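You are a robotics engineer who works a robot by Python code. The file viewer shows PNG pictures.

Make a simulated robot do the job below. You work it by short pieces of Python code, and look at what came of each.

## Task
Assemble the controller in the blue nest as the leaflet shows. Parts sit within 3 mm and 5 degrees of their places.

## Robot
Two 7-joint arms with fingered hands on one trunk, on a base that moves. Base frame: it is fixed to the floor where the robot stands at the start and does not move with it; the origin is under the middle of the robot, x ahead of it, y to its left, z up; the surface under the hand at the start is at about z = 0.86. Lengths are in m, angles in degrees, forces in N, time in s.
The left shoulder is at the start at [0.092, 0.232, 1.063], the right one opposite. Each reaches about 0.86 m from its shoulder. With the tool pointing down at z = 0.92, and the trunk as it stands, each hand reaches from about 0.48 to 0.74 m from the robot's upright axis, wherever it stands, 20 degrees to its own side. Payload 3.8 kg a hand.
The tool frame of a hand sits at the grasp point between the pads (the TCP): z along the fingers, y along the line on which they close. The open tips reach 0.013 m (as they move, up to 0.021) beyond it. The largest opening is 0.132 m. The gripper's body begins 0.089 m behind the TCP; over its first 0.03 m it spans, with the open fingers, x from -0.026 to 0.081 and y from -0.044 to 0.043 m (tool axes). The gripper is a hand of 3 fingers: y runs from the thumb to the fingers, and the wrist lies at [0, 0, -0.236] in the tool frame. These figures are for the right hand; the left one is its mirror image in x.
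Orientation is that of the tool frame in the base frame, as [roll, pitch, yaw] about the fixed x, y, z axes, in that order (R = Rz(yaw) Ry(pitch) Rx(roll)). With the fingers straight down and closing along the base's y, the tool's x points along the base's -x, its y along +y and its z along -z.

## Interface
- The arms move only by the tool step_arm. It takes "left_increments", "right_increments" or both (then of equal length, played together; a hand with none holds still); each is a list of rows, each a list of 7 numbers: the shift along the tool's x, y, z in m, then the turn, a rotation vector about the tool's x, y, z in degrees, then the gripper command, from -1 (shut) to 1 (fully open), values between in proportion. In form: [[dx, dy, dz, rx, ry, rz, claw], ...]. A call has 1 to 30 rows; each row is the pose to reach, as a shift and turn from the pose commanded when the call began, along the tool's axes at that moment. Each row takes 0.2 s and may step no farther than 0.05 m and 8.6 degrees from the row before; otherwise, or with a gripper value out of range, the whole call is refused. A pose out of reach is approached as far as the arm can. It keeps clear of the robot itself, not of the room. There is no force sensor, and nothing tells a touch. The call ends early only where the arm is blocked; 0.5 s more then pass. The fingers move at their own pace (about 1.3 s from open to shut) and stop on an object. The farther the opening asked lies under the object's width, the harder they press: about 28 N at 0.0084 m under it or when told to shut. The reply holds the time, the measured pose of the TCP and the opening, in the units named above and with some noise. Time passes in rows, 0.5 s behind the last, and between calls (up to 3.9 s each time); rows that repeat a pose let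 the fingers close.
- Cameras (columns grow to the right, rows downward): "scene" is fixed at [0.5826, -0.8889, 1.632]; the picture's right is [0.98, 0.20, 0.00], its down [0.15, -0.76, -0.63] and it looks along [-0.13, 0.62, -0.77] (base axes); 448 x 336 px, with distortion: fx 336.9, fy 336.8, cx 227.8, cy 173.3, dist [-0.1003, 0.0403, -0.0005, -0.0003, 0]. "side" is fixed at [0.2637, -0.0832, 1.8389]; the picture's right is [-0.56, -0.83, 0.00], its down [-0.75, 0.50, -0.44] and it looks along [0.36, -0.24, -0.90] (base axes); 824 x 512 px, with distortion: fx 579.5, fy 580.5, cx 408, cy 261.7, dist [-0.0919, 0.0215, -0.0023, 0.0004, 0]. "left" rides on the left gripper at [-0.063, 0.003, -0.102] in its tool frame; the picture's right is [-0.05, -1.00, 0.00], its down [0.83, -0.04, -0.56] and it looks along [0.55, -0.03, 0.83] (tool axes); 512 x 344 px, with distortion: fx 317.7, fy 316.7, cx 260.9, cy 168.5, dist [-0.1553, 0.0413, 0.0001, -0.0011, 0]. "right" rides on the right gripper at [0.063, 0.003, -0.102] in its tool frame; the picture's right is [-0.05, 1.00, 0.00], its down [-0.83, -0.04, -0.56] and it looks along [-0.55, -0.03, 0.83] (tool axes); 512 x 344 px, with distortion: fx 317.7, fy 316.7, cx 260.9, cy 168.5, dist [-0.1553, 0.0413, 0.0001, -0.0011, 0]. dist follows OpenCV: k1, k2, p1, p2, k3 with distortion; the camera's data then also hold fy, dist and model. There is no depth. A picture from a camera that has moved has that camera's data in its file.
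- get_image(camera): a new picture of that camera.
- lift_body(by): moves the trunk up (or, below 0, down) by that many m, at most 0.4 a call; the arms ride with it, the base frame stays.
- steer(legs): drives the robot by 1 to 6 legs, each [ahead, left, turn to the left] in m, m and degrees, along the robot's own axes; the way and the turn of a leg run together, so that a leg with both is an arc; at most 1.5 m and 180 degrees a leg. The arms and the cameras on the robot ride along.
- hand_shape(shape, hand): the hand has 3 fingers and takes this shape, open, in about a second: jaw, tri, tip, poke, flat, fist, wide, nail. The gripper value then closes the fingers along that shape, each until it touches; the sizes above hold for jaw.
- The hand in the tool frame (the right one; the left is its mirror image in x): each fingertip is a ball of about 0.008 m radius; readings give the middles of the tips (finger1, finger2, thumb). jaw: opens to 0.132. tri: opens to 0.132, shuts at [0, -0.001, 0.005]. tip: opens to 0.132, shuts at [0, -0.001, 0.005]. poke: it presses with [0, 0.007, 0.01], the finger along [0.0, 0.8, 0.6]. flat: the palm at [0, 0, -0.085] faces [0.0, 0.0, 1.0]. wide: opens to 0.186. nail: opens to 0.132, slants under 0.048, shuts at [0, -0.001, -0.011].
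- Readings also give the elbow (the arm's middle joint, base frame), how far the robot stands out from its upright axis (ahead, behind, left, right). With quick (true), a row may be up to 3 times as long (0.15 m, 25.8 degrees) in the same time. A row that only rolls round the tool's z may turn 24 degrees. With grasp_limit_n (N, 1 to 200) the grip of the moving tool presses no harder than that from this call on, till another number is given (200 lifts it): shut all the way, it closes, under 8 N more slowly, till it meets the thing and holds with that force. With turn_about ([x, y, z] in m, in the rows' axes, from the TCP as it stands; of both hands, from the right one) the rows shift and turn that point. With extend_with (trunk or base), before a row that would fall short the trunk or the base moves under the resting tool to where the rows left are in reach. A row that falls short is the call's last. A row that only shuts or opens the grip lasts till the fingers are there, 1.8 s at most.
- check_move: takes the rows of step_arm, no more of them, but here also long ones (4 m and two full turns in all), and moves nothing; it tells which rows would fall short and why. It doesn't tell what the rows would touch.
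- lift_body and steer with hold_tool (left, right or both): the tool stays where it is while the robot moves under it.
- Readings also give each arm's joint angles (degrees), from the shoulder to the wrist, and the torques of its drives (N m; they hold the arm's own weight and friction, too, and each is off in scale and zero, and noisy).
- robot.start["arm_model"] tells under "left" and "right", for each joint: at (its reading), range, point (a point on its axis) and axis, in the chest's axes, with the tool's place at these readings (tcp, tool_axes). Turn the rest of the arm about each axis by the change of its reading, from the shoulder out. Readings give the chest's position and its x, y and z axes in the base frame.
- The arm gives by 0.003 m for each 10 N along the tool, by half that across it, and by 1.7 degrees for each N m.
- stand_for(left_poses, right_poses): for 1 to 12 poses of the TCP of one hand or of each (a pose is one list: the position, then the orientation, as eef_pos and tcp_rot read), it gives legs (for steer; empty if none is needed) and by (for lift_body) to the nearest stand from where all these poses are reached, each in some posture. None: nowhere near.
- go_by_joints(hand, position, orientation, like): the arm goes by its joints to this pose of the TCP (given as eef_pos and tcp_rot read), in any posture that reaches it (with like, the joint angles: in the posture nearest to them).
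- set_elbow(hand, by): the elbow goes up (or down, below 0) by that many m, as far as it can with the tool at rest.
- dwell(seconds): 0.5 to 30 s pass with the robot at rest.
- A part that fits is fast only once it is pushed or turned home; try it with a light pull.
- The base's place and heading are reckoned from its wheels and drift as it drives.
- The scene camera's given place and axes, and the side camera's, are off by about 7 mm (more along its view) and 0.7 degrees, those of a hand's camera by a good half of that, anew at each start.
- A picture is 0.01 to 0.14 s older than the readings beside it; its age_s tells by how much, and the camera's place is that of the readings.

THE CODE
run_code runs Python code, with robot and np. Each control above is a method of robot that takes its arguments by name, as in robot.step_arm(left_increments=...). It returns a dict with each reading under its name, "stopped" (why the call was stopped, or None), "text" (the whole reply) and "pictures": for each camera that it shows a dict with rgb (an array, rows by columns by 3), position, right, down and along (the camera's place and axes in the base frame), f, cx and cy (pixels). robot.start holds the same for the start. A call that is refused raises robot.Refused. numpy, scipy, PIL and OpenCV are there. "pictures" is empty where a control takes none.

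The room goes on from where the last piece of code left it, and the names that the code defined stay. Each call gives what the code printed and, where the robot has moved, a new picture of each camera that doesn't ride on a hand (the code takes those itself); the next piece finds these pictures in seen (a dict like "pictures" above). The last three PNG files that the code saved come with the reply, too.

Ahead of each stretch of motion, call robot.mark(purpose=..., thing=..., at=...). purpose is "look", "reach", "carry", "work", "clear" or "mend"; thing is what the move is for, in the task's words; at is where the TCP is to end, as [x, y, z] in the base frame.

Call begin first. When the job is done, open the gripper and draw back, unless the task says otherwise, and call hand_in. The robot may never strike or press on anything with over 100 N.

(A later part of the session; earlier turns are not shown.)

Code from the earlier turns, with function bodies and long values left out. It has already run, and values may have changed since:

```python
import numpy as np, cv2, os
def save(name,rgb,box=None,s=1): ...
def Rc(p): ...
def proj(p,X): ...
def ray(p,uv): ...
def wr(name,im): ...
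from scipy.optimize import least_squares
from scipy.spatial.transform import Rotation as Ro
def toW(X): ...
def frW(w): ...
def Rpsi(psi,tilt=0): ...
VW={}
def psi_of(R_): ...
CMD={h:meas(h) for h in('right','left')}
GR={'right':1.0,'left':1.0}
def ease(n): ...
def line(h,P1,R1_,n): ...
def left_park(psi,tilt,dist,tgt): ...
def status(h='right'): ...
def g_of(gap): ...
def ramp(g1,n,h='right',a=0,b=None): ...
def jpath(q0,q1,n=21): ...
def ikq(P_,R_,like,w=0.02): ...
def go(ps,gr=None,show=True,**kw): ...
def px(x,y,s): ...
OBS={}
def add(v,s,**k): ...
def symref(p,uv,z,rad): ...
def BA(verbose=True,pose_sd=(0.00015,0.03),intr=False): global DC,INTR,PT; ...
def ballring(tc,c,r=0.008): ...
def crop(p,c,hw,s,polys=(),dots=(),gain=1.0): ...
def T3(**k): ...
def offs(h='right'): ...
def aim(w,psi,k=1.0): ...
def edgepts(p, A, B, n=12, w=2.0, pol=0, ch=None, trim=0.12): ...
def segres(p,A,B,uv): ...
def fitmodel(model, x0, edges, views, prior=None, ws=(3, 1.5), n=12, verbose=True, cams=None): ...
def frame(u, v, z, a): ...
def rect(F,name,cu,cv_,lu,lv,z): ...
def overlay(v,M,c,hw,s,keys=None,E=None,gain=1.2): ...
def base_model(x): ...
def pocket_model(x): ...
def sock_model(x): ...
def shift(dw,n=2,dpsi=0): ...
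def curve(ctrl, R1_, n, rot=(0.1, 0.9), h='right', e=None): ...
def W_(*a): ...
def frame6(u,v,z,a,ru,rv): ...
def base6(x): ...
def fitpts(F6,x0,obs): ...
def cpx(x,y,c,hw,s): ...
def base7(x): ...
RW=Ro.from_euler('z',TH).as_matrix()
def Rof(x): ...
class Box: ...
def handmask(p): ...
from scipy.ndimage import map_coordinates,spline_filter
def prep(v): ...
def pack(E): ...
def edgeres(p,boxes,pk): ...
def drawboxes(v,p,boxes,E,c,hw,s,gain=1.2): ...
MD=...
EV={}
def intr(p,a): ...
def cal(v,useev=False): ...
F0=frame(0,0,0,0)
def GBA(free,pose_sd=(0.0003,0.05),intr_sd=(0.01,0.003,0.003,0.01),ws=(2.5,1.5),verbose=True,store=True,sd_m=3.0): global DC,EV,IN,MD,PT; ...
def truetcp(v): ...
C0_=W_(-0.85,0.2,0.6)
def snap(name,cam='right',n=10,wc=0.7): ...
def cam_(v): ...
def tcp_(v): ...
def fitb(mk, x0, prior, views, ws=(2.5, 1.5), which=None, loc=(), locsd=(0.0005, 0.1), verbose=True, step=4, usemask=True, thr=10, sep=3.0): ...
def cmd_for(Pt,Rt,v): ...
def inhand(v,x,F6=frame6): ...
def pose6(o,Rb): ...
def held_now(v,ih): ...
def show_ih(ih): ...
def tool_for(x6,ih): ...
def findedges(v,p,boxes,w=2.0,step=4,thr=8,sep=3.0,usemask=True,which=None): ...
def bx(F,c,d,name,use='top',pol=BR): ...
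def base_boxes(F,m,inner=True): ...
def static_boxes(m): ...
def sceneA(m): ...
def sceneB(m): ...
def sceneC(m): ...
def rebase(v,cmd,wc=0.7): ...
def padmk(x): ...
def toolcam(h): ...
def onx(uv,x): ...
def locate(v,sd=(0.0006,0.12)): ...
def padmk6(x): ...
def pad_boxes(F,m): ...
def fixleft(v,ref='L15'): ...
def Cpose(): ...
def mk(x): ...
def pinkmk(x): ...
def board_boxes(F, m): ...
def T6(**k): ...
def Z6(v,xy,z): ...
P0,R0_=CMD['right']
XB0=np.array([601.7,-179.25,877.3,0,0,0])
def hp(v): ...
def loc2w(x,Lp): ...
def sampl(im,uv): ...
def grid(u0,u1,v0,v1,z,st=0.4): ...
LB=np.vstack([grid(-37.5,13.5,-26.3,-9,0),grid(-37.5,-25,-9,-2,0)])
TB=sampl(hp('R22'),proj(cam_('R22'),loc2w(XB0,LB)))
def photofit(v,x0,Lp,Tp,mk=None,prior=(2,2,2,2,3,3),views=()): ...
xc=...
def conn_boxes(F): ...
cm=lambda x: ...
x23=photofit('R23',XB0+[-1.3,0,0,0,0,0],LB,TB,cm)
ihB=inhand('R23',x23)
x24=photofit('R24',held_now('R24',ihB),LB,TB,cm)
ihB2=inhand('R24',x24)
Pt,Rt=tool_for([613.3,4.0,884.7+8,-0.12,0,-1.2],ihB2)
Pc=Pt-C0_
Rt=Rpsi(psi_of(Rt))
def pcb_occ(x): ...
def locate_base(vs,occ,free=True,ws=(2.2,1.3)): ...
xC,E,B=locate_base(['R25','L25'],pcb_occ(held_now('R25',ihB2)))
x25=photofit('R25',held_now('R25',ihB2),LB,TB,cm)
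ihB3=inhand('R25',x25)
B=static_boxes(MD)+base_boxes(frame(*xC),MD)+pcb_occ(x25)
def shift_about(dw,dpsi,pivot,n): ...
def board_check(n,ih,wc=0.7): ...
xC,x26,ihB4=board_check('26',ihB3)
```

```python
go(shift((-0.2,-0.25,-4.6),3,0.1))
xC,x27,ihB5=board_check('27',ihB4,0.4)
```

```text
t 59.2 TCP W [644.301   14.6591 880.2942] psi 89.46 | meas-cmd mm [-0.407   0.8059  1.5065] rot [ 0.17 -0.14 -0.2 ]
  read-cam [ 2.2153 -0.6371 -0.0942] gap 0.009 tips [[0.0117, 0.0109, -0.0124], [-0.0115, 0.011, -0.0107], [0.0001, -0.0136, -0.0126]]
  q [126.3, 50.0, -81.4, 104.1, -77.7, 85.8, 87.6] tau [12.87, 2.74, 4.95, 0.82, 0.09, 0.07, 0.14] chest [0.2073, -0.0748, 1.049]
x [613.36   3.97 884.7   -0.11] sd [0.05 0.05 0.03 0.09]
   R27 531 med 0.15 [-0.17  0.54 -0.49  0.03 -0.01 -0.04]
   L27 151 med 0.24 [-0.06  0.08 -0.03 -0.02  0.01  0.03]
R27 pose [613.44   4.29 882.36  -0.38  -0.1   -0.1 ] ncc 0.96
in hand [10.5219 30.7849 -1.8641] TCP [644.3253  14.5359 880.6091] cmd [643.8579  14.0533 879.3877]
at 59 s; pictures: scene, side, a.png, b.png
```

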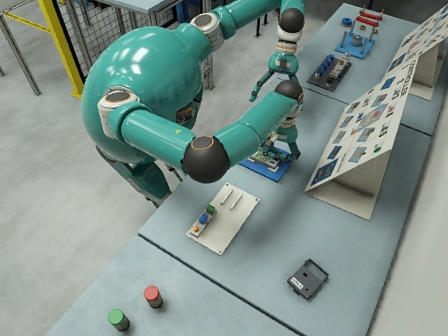

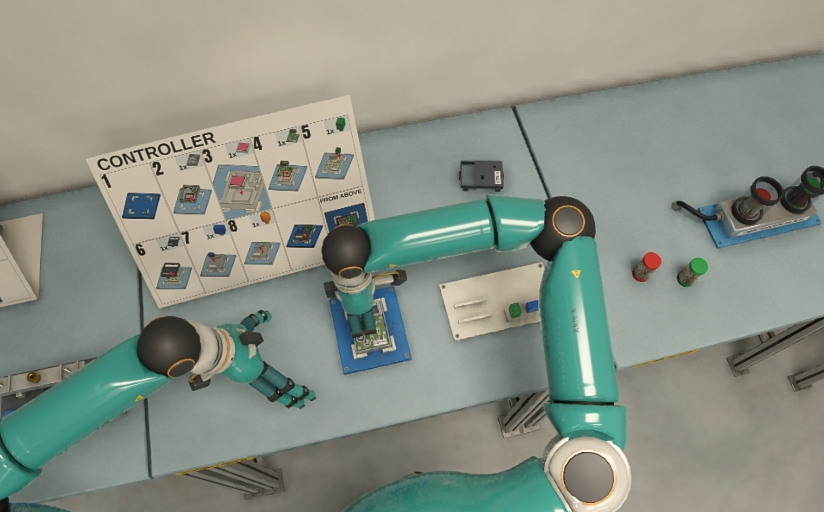

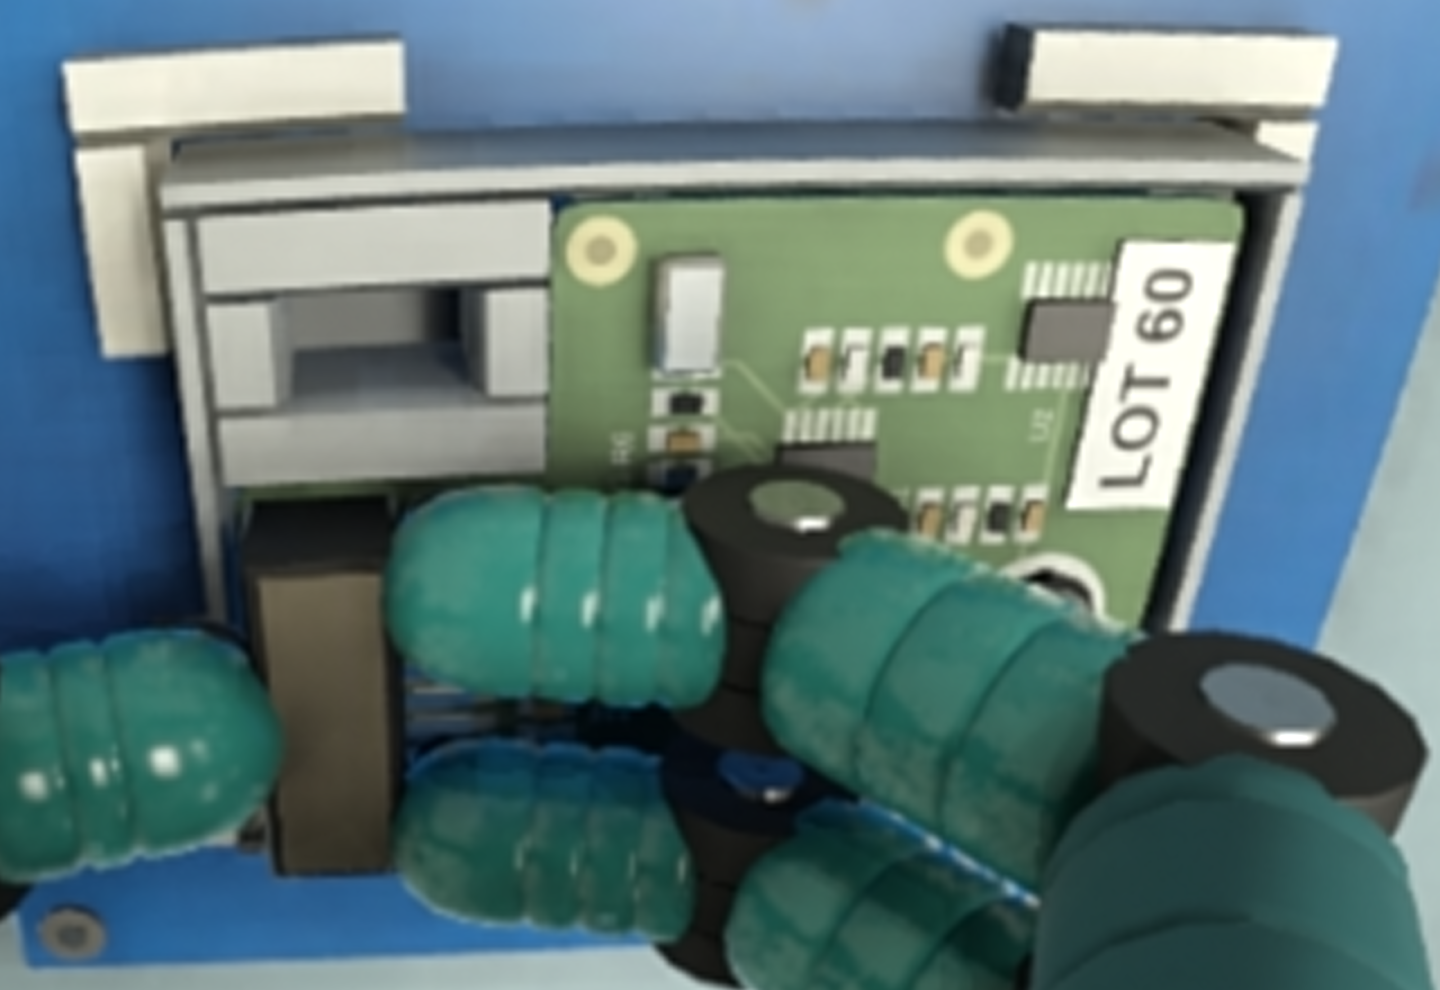

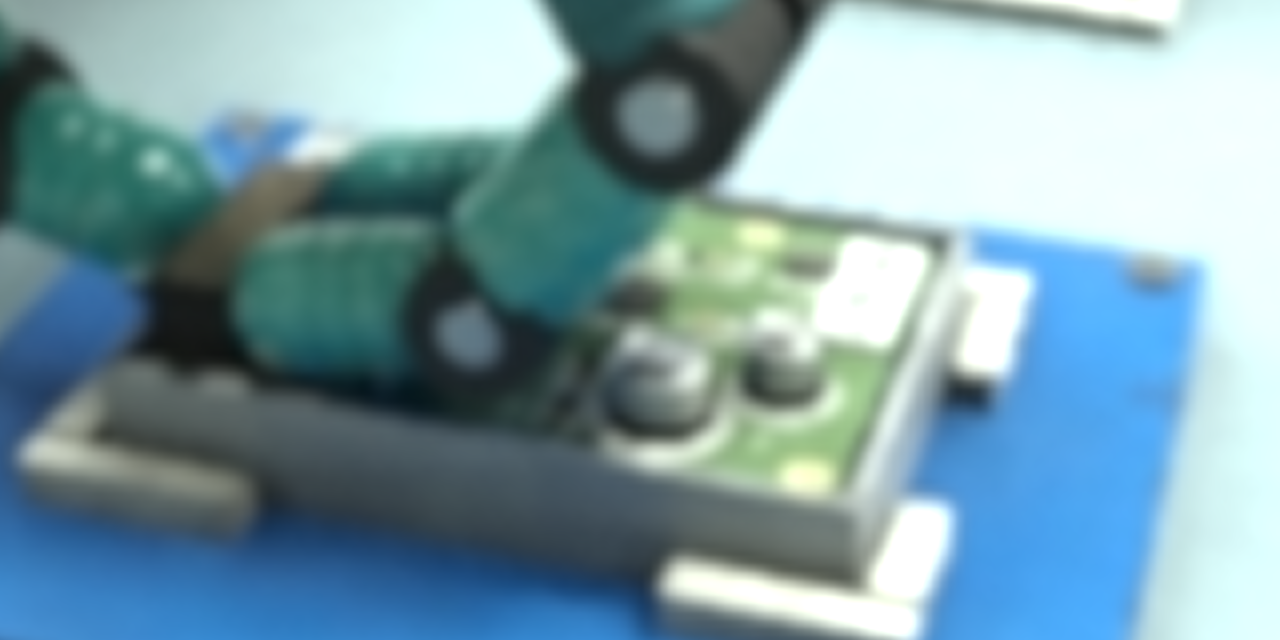

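```python
MD.update(Cu=613.36,Cv=3.97,Ca=-0.11)
def blk(x,name,use='all'): return [bx(frame(*x[:4]),(0,0,-x[6]/2),(x[4],x[5],x[6]),name,use,None)]
ORO=[Box(F0,(579.5,-313,884),(13,13,11),'o','none')]
def gb(x): return blk(x[:7],'green')+blk(x[7:],'blue')+ORO
vs=['R2','R4','R16','R17','R18']
xg,E,B=fitb(gb,[579.6,-249.7,899.5,0,22,14,20, 579.6,-282,898,0,14,22,18],[1,1,1,2,1.5,1.5,2]*2,vs,ws=(3,2,1.5),step=3,sep=1.0,thr=5)
ims=[drawboxes(v,cam_(v),B,E[v],W_(579.6,-278,890),(85,60),4.5,1.2) for v in ('R2','R4','R16','R17')]
wr('a.png',np.vstack([np.hstack(ims[:2]),np.hstack(ims[2:])]))
wr('b.png',np.hstack([crop(VW['R17'],(352,245),(28,28),12,gain=1.3),crop(VW['R2'],(343,43),(14,14),24,gain=1.2)]))
```

```text
x [ 579.59 -249.63  899.16    2.58   19.26   14.53   22.57  579.14 -282.63  897.93   -1.64   12.95   21.53   18.96] sd [0.14 0.08 0.13 0.26 0.09 0.07 0.13 0.12 0.04 0.11 0.28 0.09 0.06 0.11]
   R2 45 med 0.26 
   R4 53 med 0.22 
   R16 106 med 0.25 
   R17 147 med 0.26 
   R18 130 med 0.30
at 59 s; pictures: a.png, b.png
```

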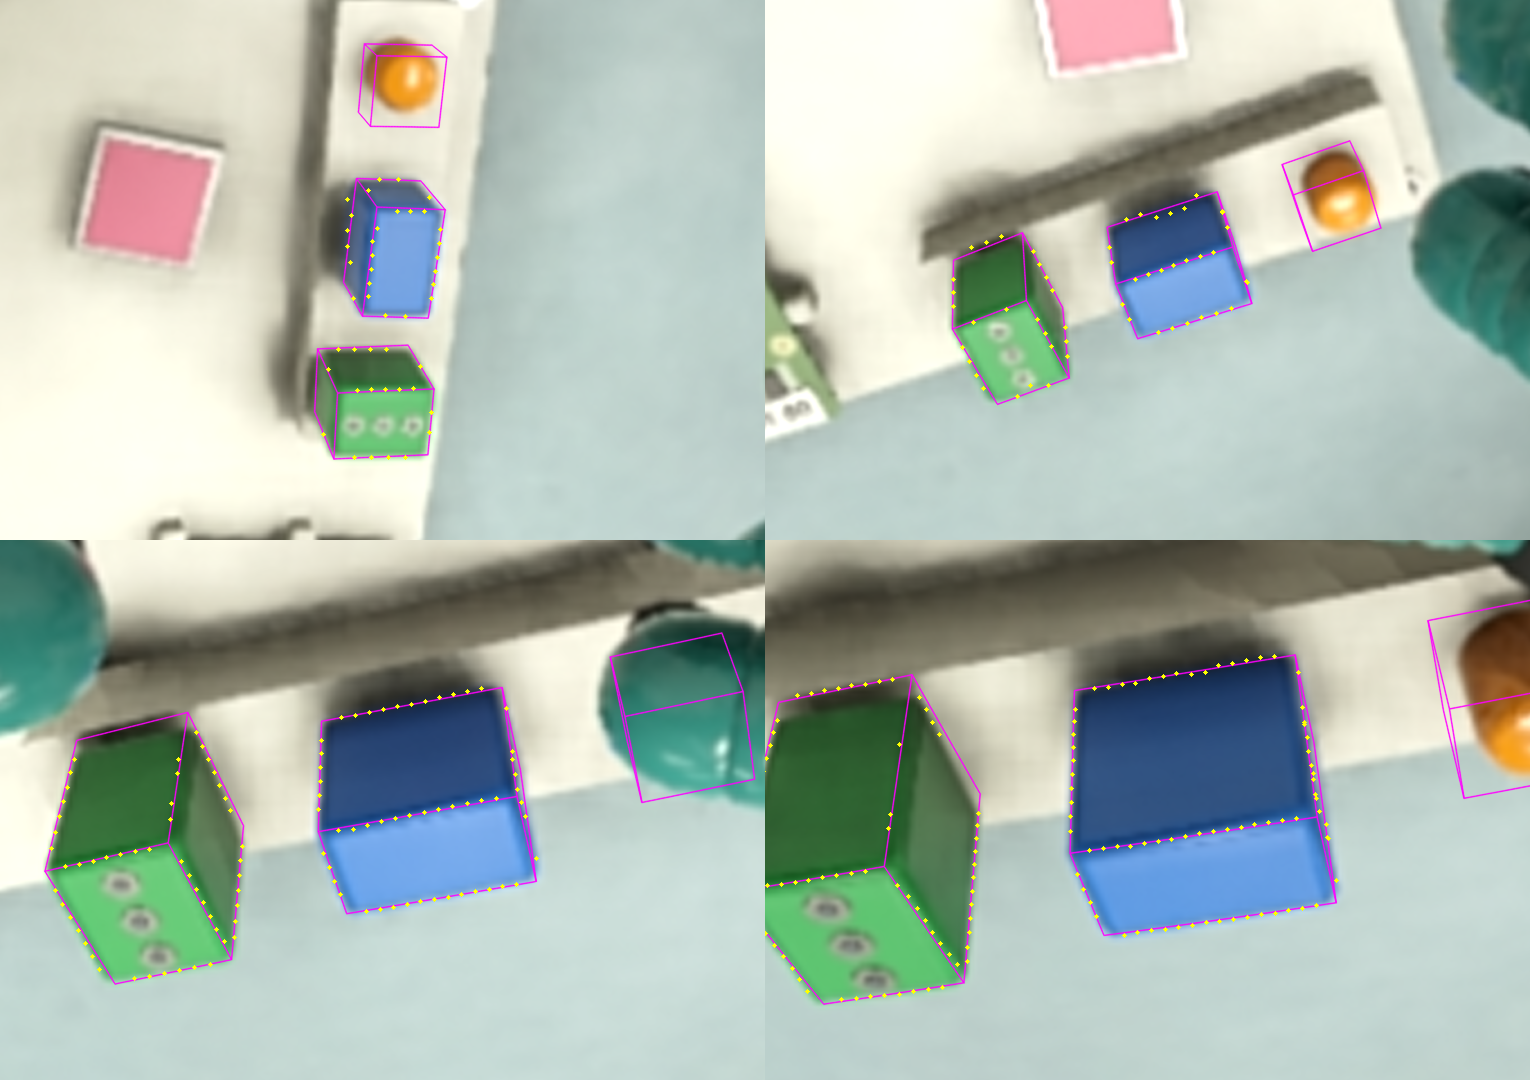

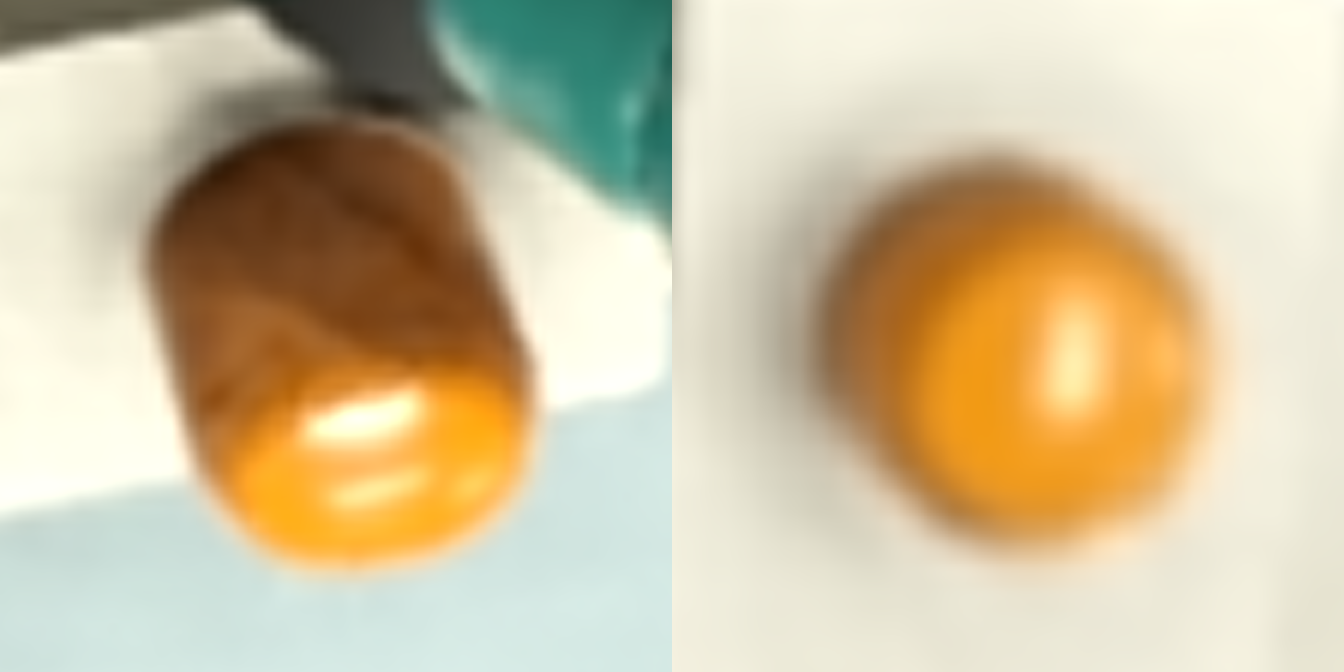

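```python
robot.mark(purpose='clear',thing='circuit board',at=[float(a) for a in W_(632,-25,935)])
P0,R0_=CMD['right']
ps=[(P0+W_(du,dv,dz),R0_) for du,dv,dz in[(0,0,1.2),(0,0,2),(0,0,6),(0,-1,17),(-2,-6,33),(-6,-18,47),(-11,-32,54),(-13,-38,56)]]
go(ps,gr=[g_of(a) for a in(0.018,0.022,0.026,0.032,0.05,0.07,0.09,0.1)])
robot.mark(purpose='reach',thing='green terminal block',at=[float(a) for a in W_(579.6,-249.7,896)])
r=robot.hand_shape(shape='jaw',hand='right'); last=r; GR['right']=1.0
snap('R28'); snap('L28','left'); fixleft('L28')
xB=np.array(x27)
xC,E,B=locate_base(['R28','L28'],pcb_occ(xB)); xB=photofit('R28',xB,LB,TB,cm)
save('a.png',VW['R28']['rgb'],None,3)
```

```text
t 61.8 TCP W [629.9175 -23.5749 935.1773] psi 89.51 | meas-cmd mm [-1.7904  0.5718  0.3896] rot [ 0.24 -0.12 -0.16]
  read-cam [ 2.394  -0.7399  0.0227] gap 0.099 tips [[0.0115, 0.0561, 0.0042], [-0.012, 0.0561, 0.0049], [-0.0008, -0.0586, 0.0039]]
  q [130.6, 58.1, -78.3, 109.2, -71.4, 90.3, 86.6] tau [12.75, 2.44, 6.2, -0.25, 0.09, 0.27, 0.12] chest [0.2075, -0.0748, 1.0489]
x [613.3    3.97 884.68  -0.11] sd [0.07 0.07 0.03 0.11]
   R28 491 med 0.13 [-0.13 -0.21 -0.74  0.06 -0.06 -0.05]
   L28 206 med 0.28 [ 0.05  0.01  0.12 -0.02  0.01  0.02]
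R28 pose [613.01   4.65 881.46  -0.63   0.56  -0.73] ncc 0.81
at 63 s; pictures: scene, side, a.png
```

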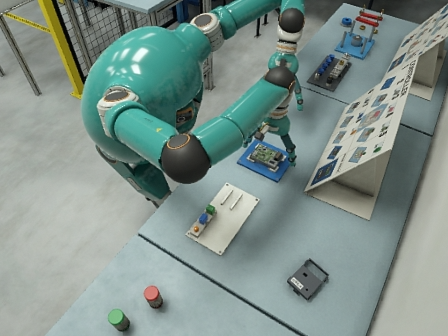

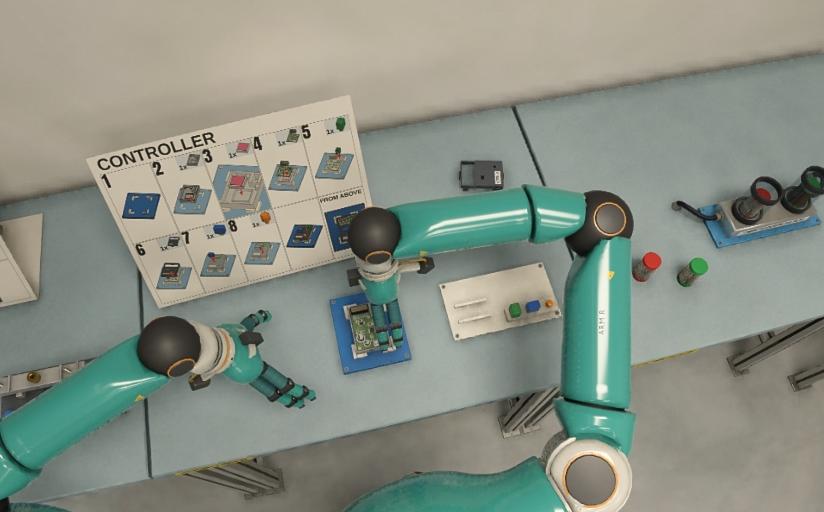

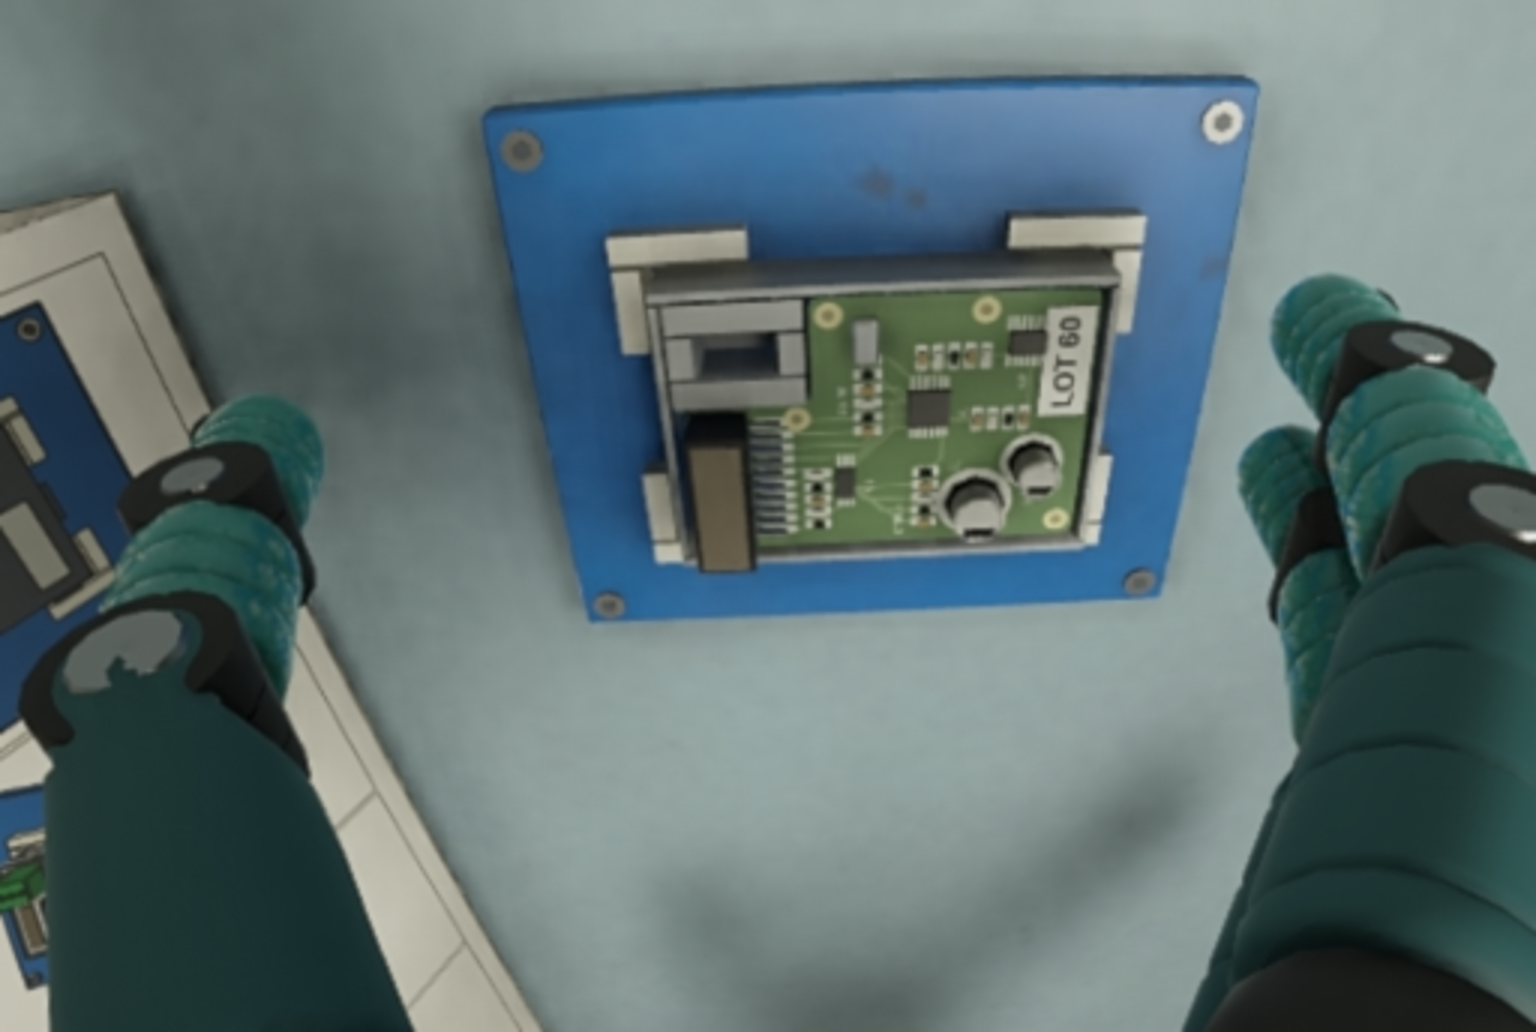

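```python
Pg=W_(579.8,-249.65,896.0)-C0_
ps=curve([W_(600,-150,945),Pg+W_(0,0,42),Pg+W_(0,0,10),Pg],Rpsi(90.5),12)
go(ps,gr=ramp(g_of(0.032),12,b=6))
snap('R29'); snap('L29','left'); fixleft('L29'); save('a.png',VW['R29']['rgb'],None,3)
wr('b.png',crop(VW['L29'],(200,235),(60,35),10)[::-1,::-1])
```

```text
t 65.5 TCP W [ 579.0236 -248.499   896.7805] psi 90.52 | meas-cmd mm [-1.6264  1.351   1.3805] rot [0.17 0.09 0.02]
  read-cam [ 1.7494 -0.4025 -2.2805] gap 0.0332 tips [[0.0115, 0.0227, 0.0052], [-0.0126, 0.0239, 0.005], [0.0001, -0.0253, 0.0037]]
  q [117.4, 102.0, -76.7, 133.4, -73.0, 86.4, 63.4] tau [6.45, 1.68, 4.97, -0.26, 0.02, 0.11, 0.15] chest [0.2074, -0.0748, 1.0491]
at 66 s; pictures: scene, side, a.png, b.png
```

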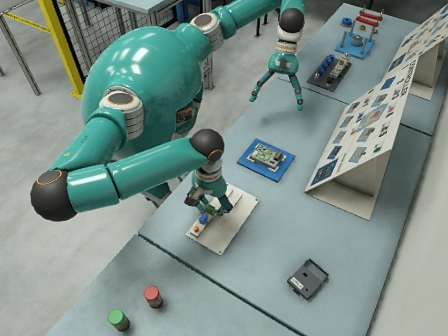

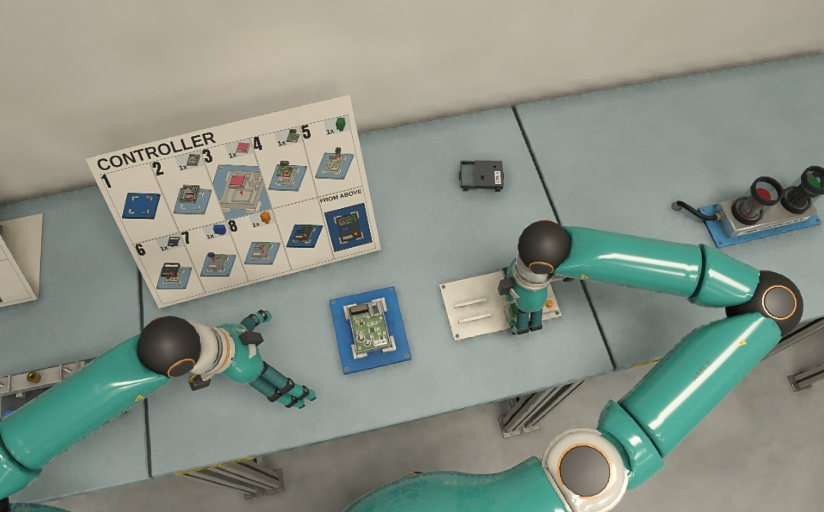

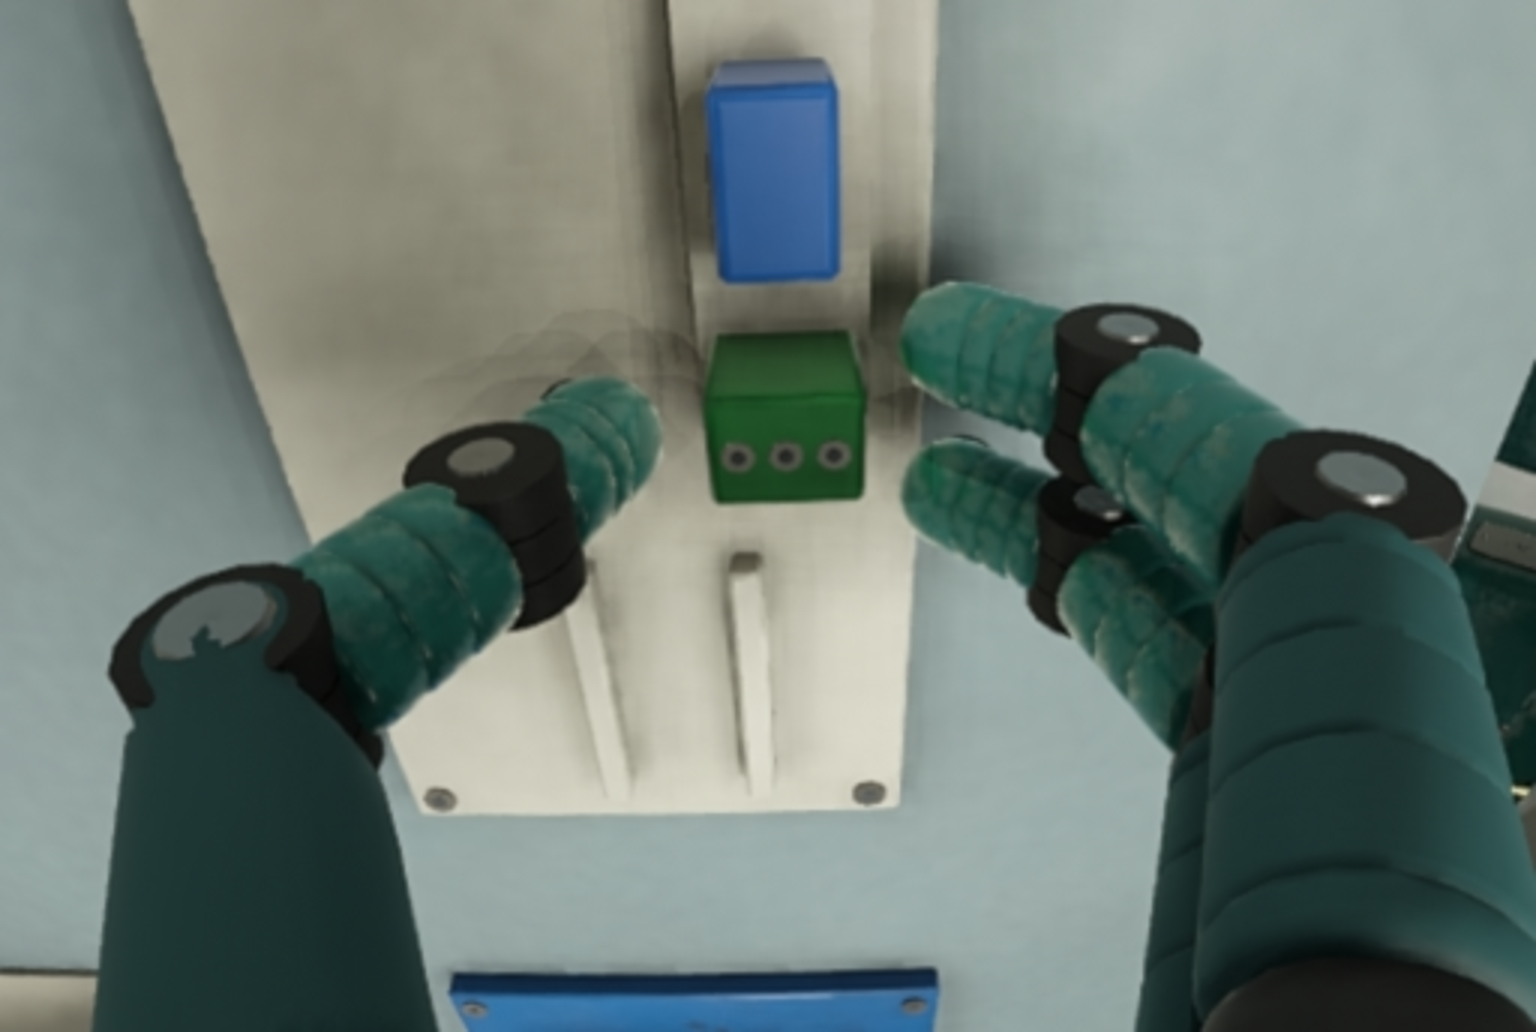

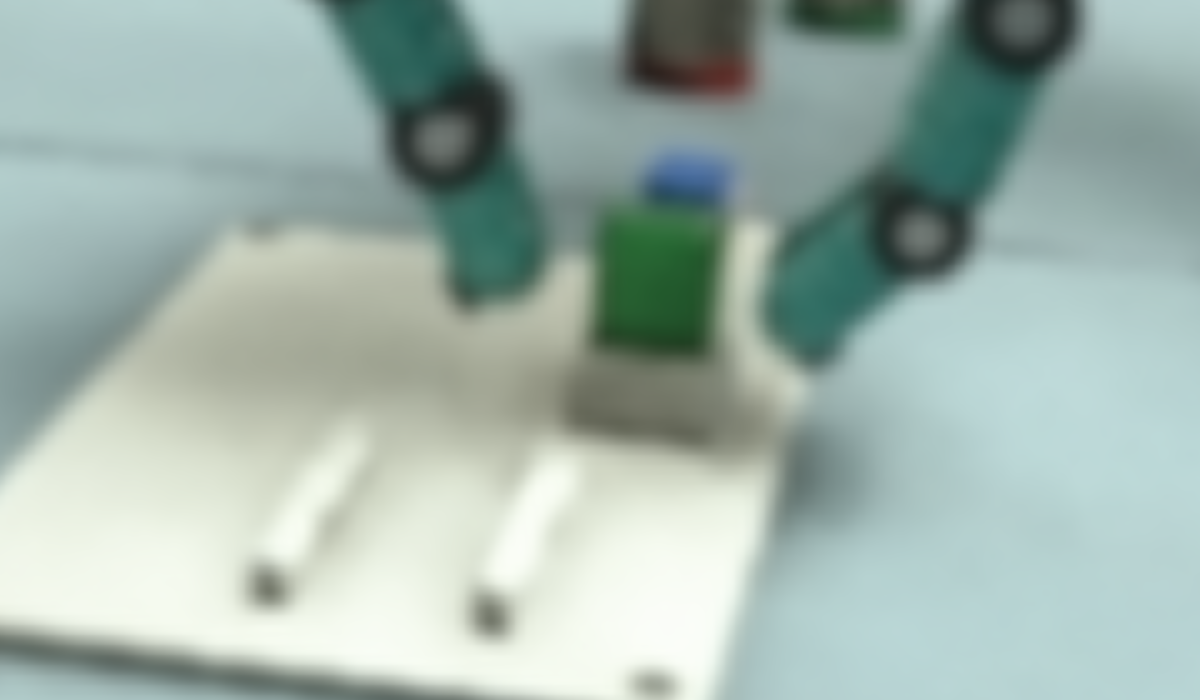

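```python
def mark3(v,rad={'t':0.0045,'n':0.0045,'s':0.0025,'g':0.0027},**k):
    add(v,3,**k)
    for n_ in k:
        u2=symref(cam_(v),OBS[(v,n_)],PT[n_][2],rad[n_[0]])
        if np.linalg.norm(u2-OBS[(v,n_)])<0.8: OBS[(v,n_)]=u2
mark3('R29',s1=(738,458),s2=(786,457),s3=(834,455),tFL=(440,799),tNL=(869,793),nFR=(474,1009),nNR=(914,1006))
locate('R29'); Pt,Rt=tcp_('R29'); print(toW(Pt)*1000,psi_of(Rt))
xg,E,B=fitb(gb,[579.6,-249.7,899.3,0,20,15,20.5, 579.4,-282.6,898,0,13.5,22,19],[.5,.5,.5,1,.5,.5,.3]*2,['R2','R4','R16','R17','R18','R29'],ws=(2,1.5),step=3,sep=1.0,thr=5)
wr('a.png',drawboxes('R29',cam_('R29'),B,E['R29'],(260,95),(60,85),7,1.4))
print('in tool',Rt.T@(W_(*xg[:3])-Pt)*1000)
```

```text
loc R29 [ 0.18  0.33  1.09  0.11 -0.13  0.04] res [ 0.3  0.  -0.   0.5 -0.  -0.1 -0.2 -0.1 -0.5 -0.1  0.1  0.1  0.1 -0.1]
[ 579.6842 -248.6177  895.3985] 90.41168531987563
x [ 579.75 -249.84  899.33    0.43   19.03   15.02   20.16  579.49 -282.86  898.23   -0.77   13.31   21.63   18.78] sd [0.08 0.05 0.08 0.24 0.08 0.05 0.08 0.05 0.03 0.06 0.23 0.07 0.05 0.09]
   R2 51 med 0.17 
   R4 47 med 0.26 
   R16 103 med 0.14 
   R17 138 med 0.11 
   R18 122 med 0.14 
   R29 117 med 0.45 
in tool [ 1.2188 -0.0581 -3.9327]
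at 66 s; pictures: a.png
```

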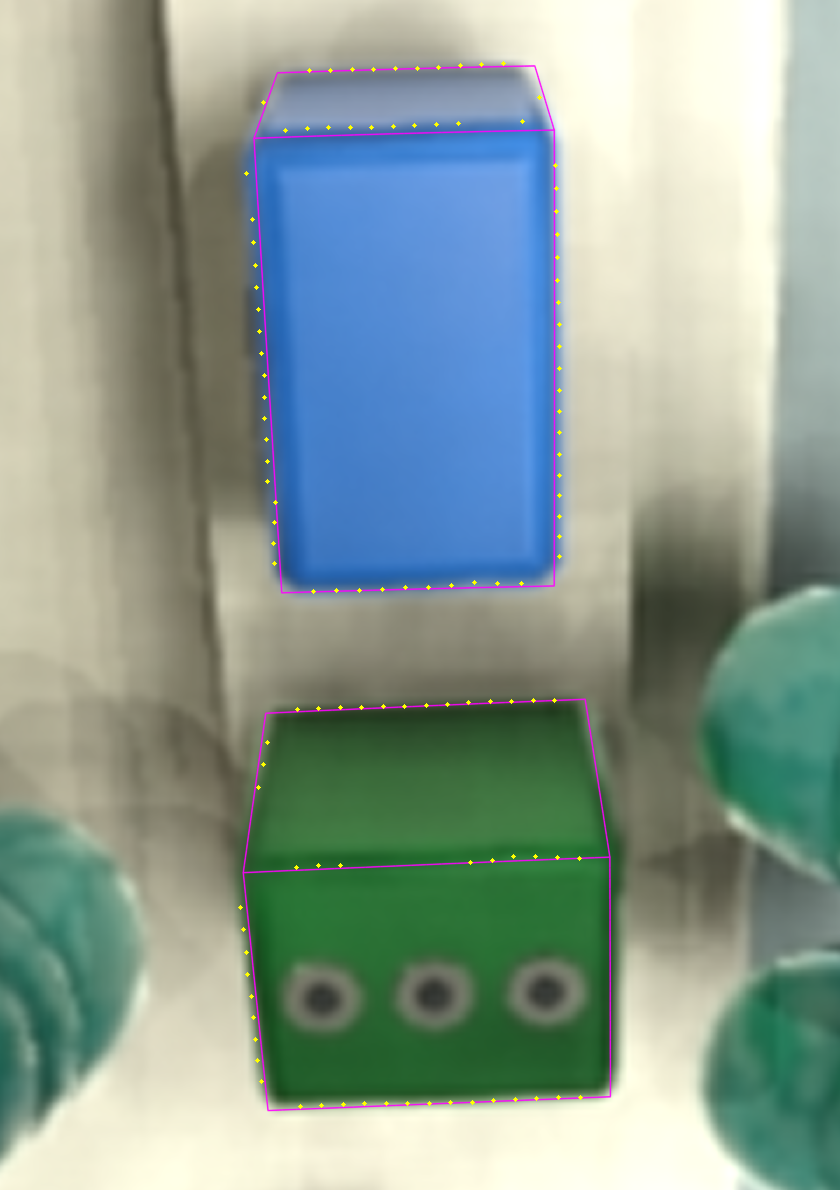

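```python
ps=shift((0,-1.1,0),1)
go(ps*3,gr=[g_of(0.026),g_of(0.021),-1],grasp_limit_n=12)
snap('R30')
robot.mark(purpose='carry',thing='green terminal block',at=[float(a) for a in W_(640.4,-13.2,902)])
P0,R0_=CMD['right']
go([(P0+W_(0,0,dz),R0_) for dz in(2.5,7,13,20,26)])
snap('R31'); snap('L31','left'); fixleft('L31')
wr('a.png',np.hstack([crop(VW[v],(260,130),(70,65),5.5,gain=1.4) for v in('R30','R31')]))
wr('b.png',crop(VW['L31'],(200,245),(50,35),12)[::-1,::-1])
```

```text
t 67.2 TCP W [ 579.6337 -251.2275  895.9783] psi 90.50 | meas-cmd mm [-1.0163 -0.2775  0.5783] rot [-0.01  0.16 -0.  ]
  read-cam [ 0.5415 -0.5814 -0.2783] gap 0.0142 tips [[0.0126, 0.0149, 0.0057], [-0.0124, 0.0161, 0.0047], [-0.0003, -0.0162, 0.0036]]
  q [117.3, 102.3, -76.7, 133.4, -73.0, 86.4, 63.0] tau [5.63, 1.5, 4.57, 0.04, 0.09, 0.1, 0.1] chest [0.2075, -0.0748, 1.0491]
t 68.5 TCP W [ 580.2164 -250.2775  921.6061] psi 90.54 | meas-cmd mm [-0.4336  0.6725  0.2061] rot [0.19 0.04 0.04]
  read-cam [ 0.684  -1.4672 -0.6061] gap 0.0152 tips [[0.0125, 0.014, 0.0049], [-0.0124, 0.0161, 0.0047], [-0.0003, -0.0162, 0.0036]]
  q [119.6, 102.5, -74.0, 131.9, -69.4, 90.2, 62.7] tau [6.4, 1.74, 4.76, -0.4, 0.07, 0.22, 0.11] chest [0.2074, -0.0748, 1.0491]
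at 69 s; pictures: scene, side, a.png, b.png
```

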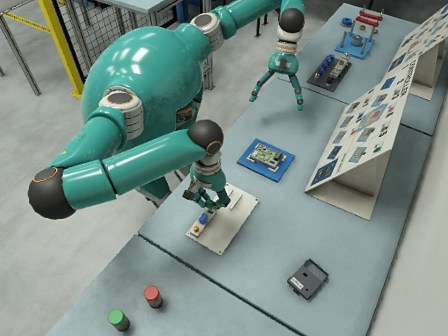

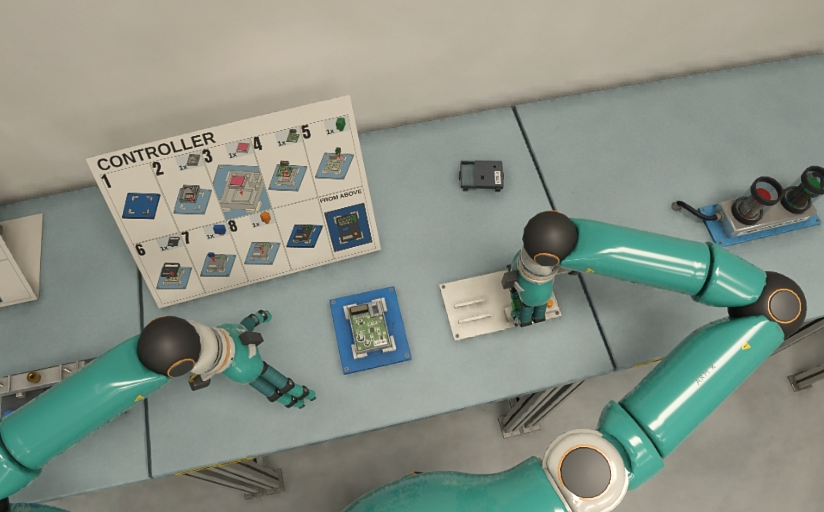

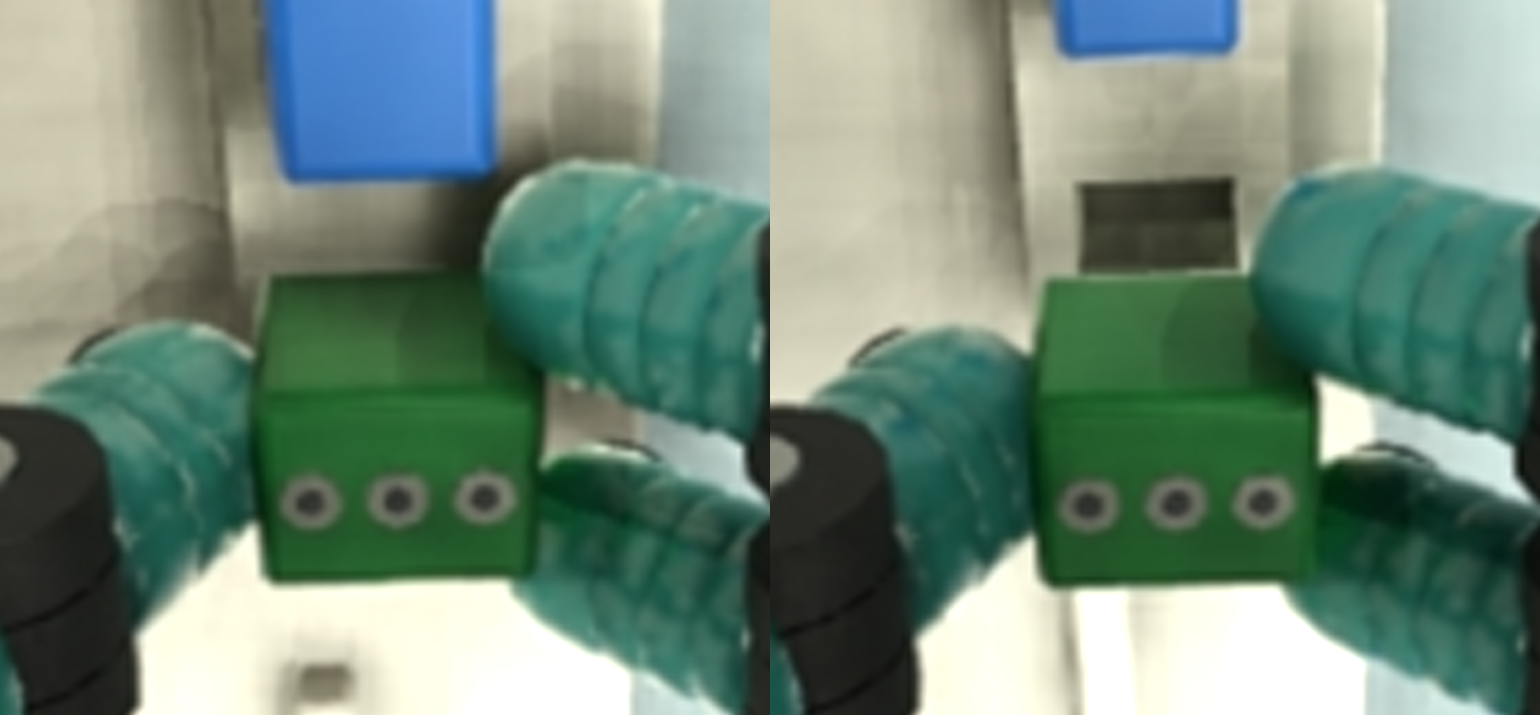

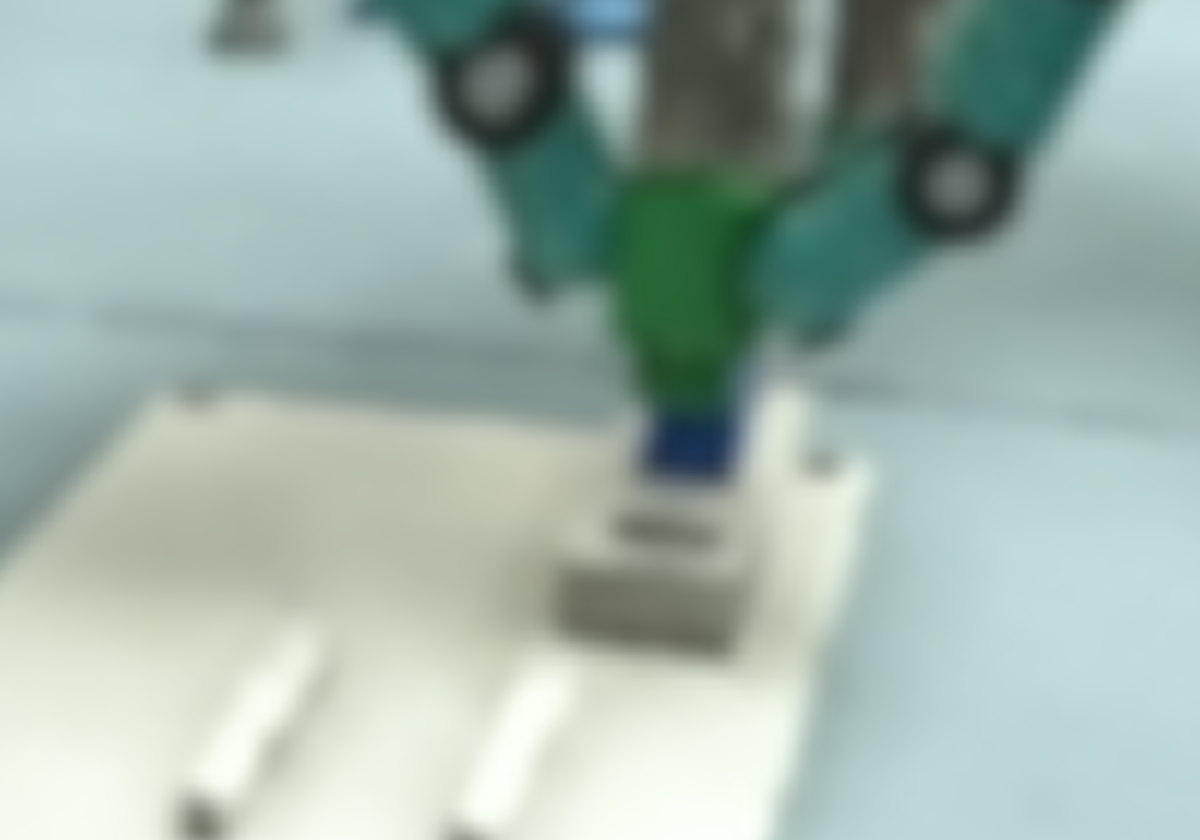

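```python
GC=(-0.9,0.5,-0.4)
def green_boxes(x,peg=(13,7,10)):
    F=frame6(*x); return [bx(F,(0,0,-10.1),(19.4,15,20.2),'green','all',None),bx(F,(0,0,-20.2-peg[2]/2),peg,'peg','all',None)]
SL=np.array([[5.97,0,0.55],[0,0,0.55],[-5.97,0,0.55]])
def green_fit(v,x0,uv0,views=(),prior=(1,1,1,2,1.5,1.5)):
    p=cam_(v); x=np.array(x0,float); x0=x.copy()
    uv=np.array([symref(p,u_,x[2]/1000,0.0024) for u_ in uv0])
    for w in(2.2,1.5):
        E={k:findedges(k,cam_(k),green_boxes(x),w,step=3,sep=1.0,thr=5,usemask=False) for k in (v,)+tuple(views)}
        # drop samples hidden by the fingers
        for k in E:
            pk_=cam_(k); Pt,Rt=tcp_(v); keep=[]
            tips=np.array(last['right_fingertips'])@Rt.T+Pt; d=ray(pk_,[e[2] for e in E[k]]) if E[k] else []
            for e,dd in zip(E[k],d):
                if min(np.linalg.norm(np.cross(t-pk_['position'],dd)) for t in tips)>0.0092: keep.append(e)
            E[k]=keep
        PK={k:pack(E[k]) for k in E}
        s=least_squares(lambda y:np.concatenate([(proj(p,loc2w(y,SL))-uv).ravel()/0.15,(y-x0)/np.array(prior)]+[edgeres(cam_(k),green_boxes(y),PK[k])/0.7 for k in PK]),x,loss='soft_l1'); x=s.x
    print(v,'green',x.round(2),'peg tip',(toW(frame6(*x)((0,0,-30)))*1000).round(2),'pts',(s.fun[:6]*.15).round(2)); return x,E
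uvs_=[cpx(x-770,y,(260,130),(70,65),5.5) for x,y in[(1088,505),(1176,504),(1263,502)]]
RI=Rpsi(90).T@RW
x31,E=green_fit('R31',held_now('R31',(np.array([0,0.6,-3.9])/1000,RI)),uvs_); ihG=inhand('R31',x31); print(ihG[0]*1000)
sk=toW(frame(*Cpose())((MD['su'],MD['sv'],0)))*1000; print('socket',sk)
Pt,Rt=tool_for([sk[0],sk[1],884.7+35,MD['Ca'],0,0],(ihG[0],RI)); Pc=Pt-C0_
go(curve([W_(584,-240,935),Pc+W_(-5,-40,18),Pc+W_(0,0,14),Pc],Rt,12))
snap('R32'); snap('L32','left'); fixleft('L32')
xC,E,B=locate_base(['R32','L32'],pcb_occ(xB)+[Box(frame6(*held_now('R32',ihG)),(0,0,-10),(20,15,20),'o','none')])
x32,E2=green_fit('R32',held_now('R32',ihG),uvs_); print(inhand('R32',x32)[0]*1000)
B=static_boxes(MD)+base_boxes(frame(*xC),MD)+pcb_occ(xB)+green_boxes(x32)
wr('a.png',drawboxes('R32',cam_('R32'),B,E2['R32'],(265,110),(75,75),8,1.4))
wr('b.png',np.hstack([drawboxes('L32',cam_('L32'),B,[],W_(640,-13,897),(35,35),10,1.4)[::-1,::-1],crop(VW['L32'],proj(cam_('L32'),W_(640,-13,897)),(35,35),10,gain=1.4)[::-1,::-1]]))
```

```text
R31 green [ 579.27 -250.18  926.42   -0.51   -0.04    0.01] peg tip [ 579.26 -250.2   896.42] pts [-0.07 -0.15  0.   -0.13  0.01 -0.25]
[-0.4528  0.6561 -4.5316]
socket [640.3872 -13.2815 884.6791]
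t 71.3 TCP W [642.4607 -13.0713 915.0424] psi 89.96 | meas-cmd mm [0.5682 0.8642 0.474 ] rot [ 0.04 -0.04  0.07]
  read-cam [-0.7588 -1.1049  0.4576] gap 0.0152 tips [[0.0125, 0.014, 0.0049], [-0.0124, 0.0161, 0.0047], [-0.0003, -0.0162, 0.0036]]
  q [127.9, 55.3, -79.0, 106.8, -74.3, 89.1, 85.5] tau [13.52, 3.53, 6.19, 0.53, -0.02, 0.15, 0.07] chest [0.2075, -0.0731, 1.0506]
x [613.33   3.98 884.68  -0.2 ] sd [0.09 0.07 0.03 0.11]
   R32 247 med 0.14 [ 0.27 -0.12 -0.37  0.09 -0.01 -0.02]
   L32 169 med 0.27 [-0.06  0.1   0.03 -0.03  0.02  0.02]
R32 green [640.55 -13.48 919.75  -2.05   0.16  -2.15] peg tip [641.67 -13.44 889.77] pts [-0.1  -0.03  0.02 -0.22  0.01 -0.26]
[-0.5006  0.6562 -4.4723]
at 71 s; pictures: scene, side, a.png, b.png
```

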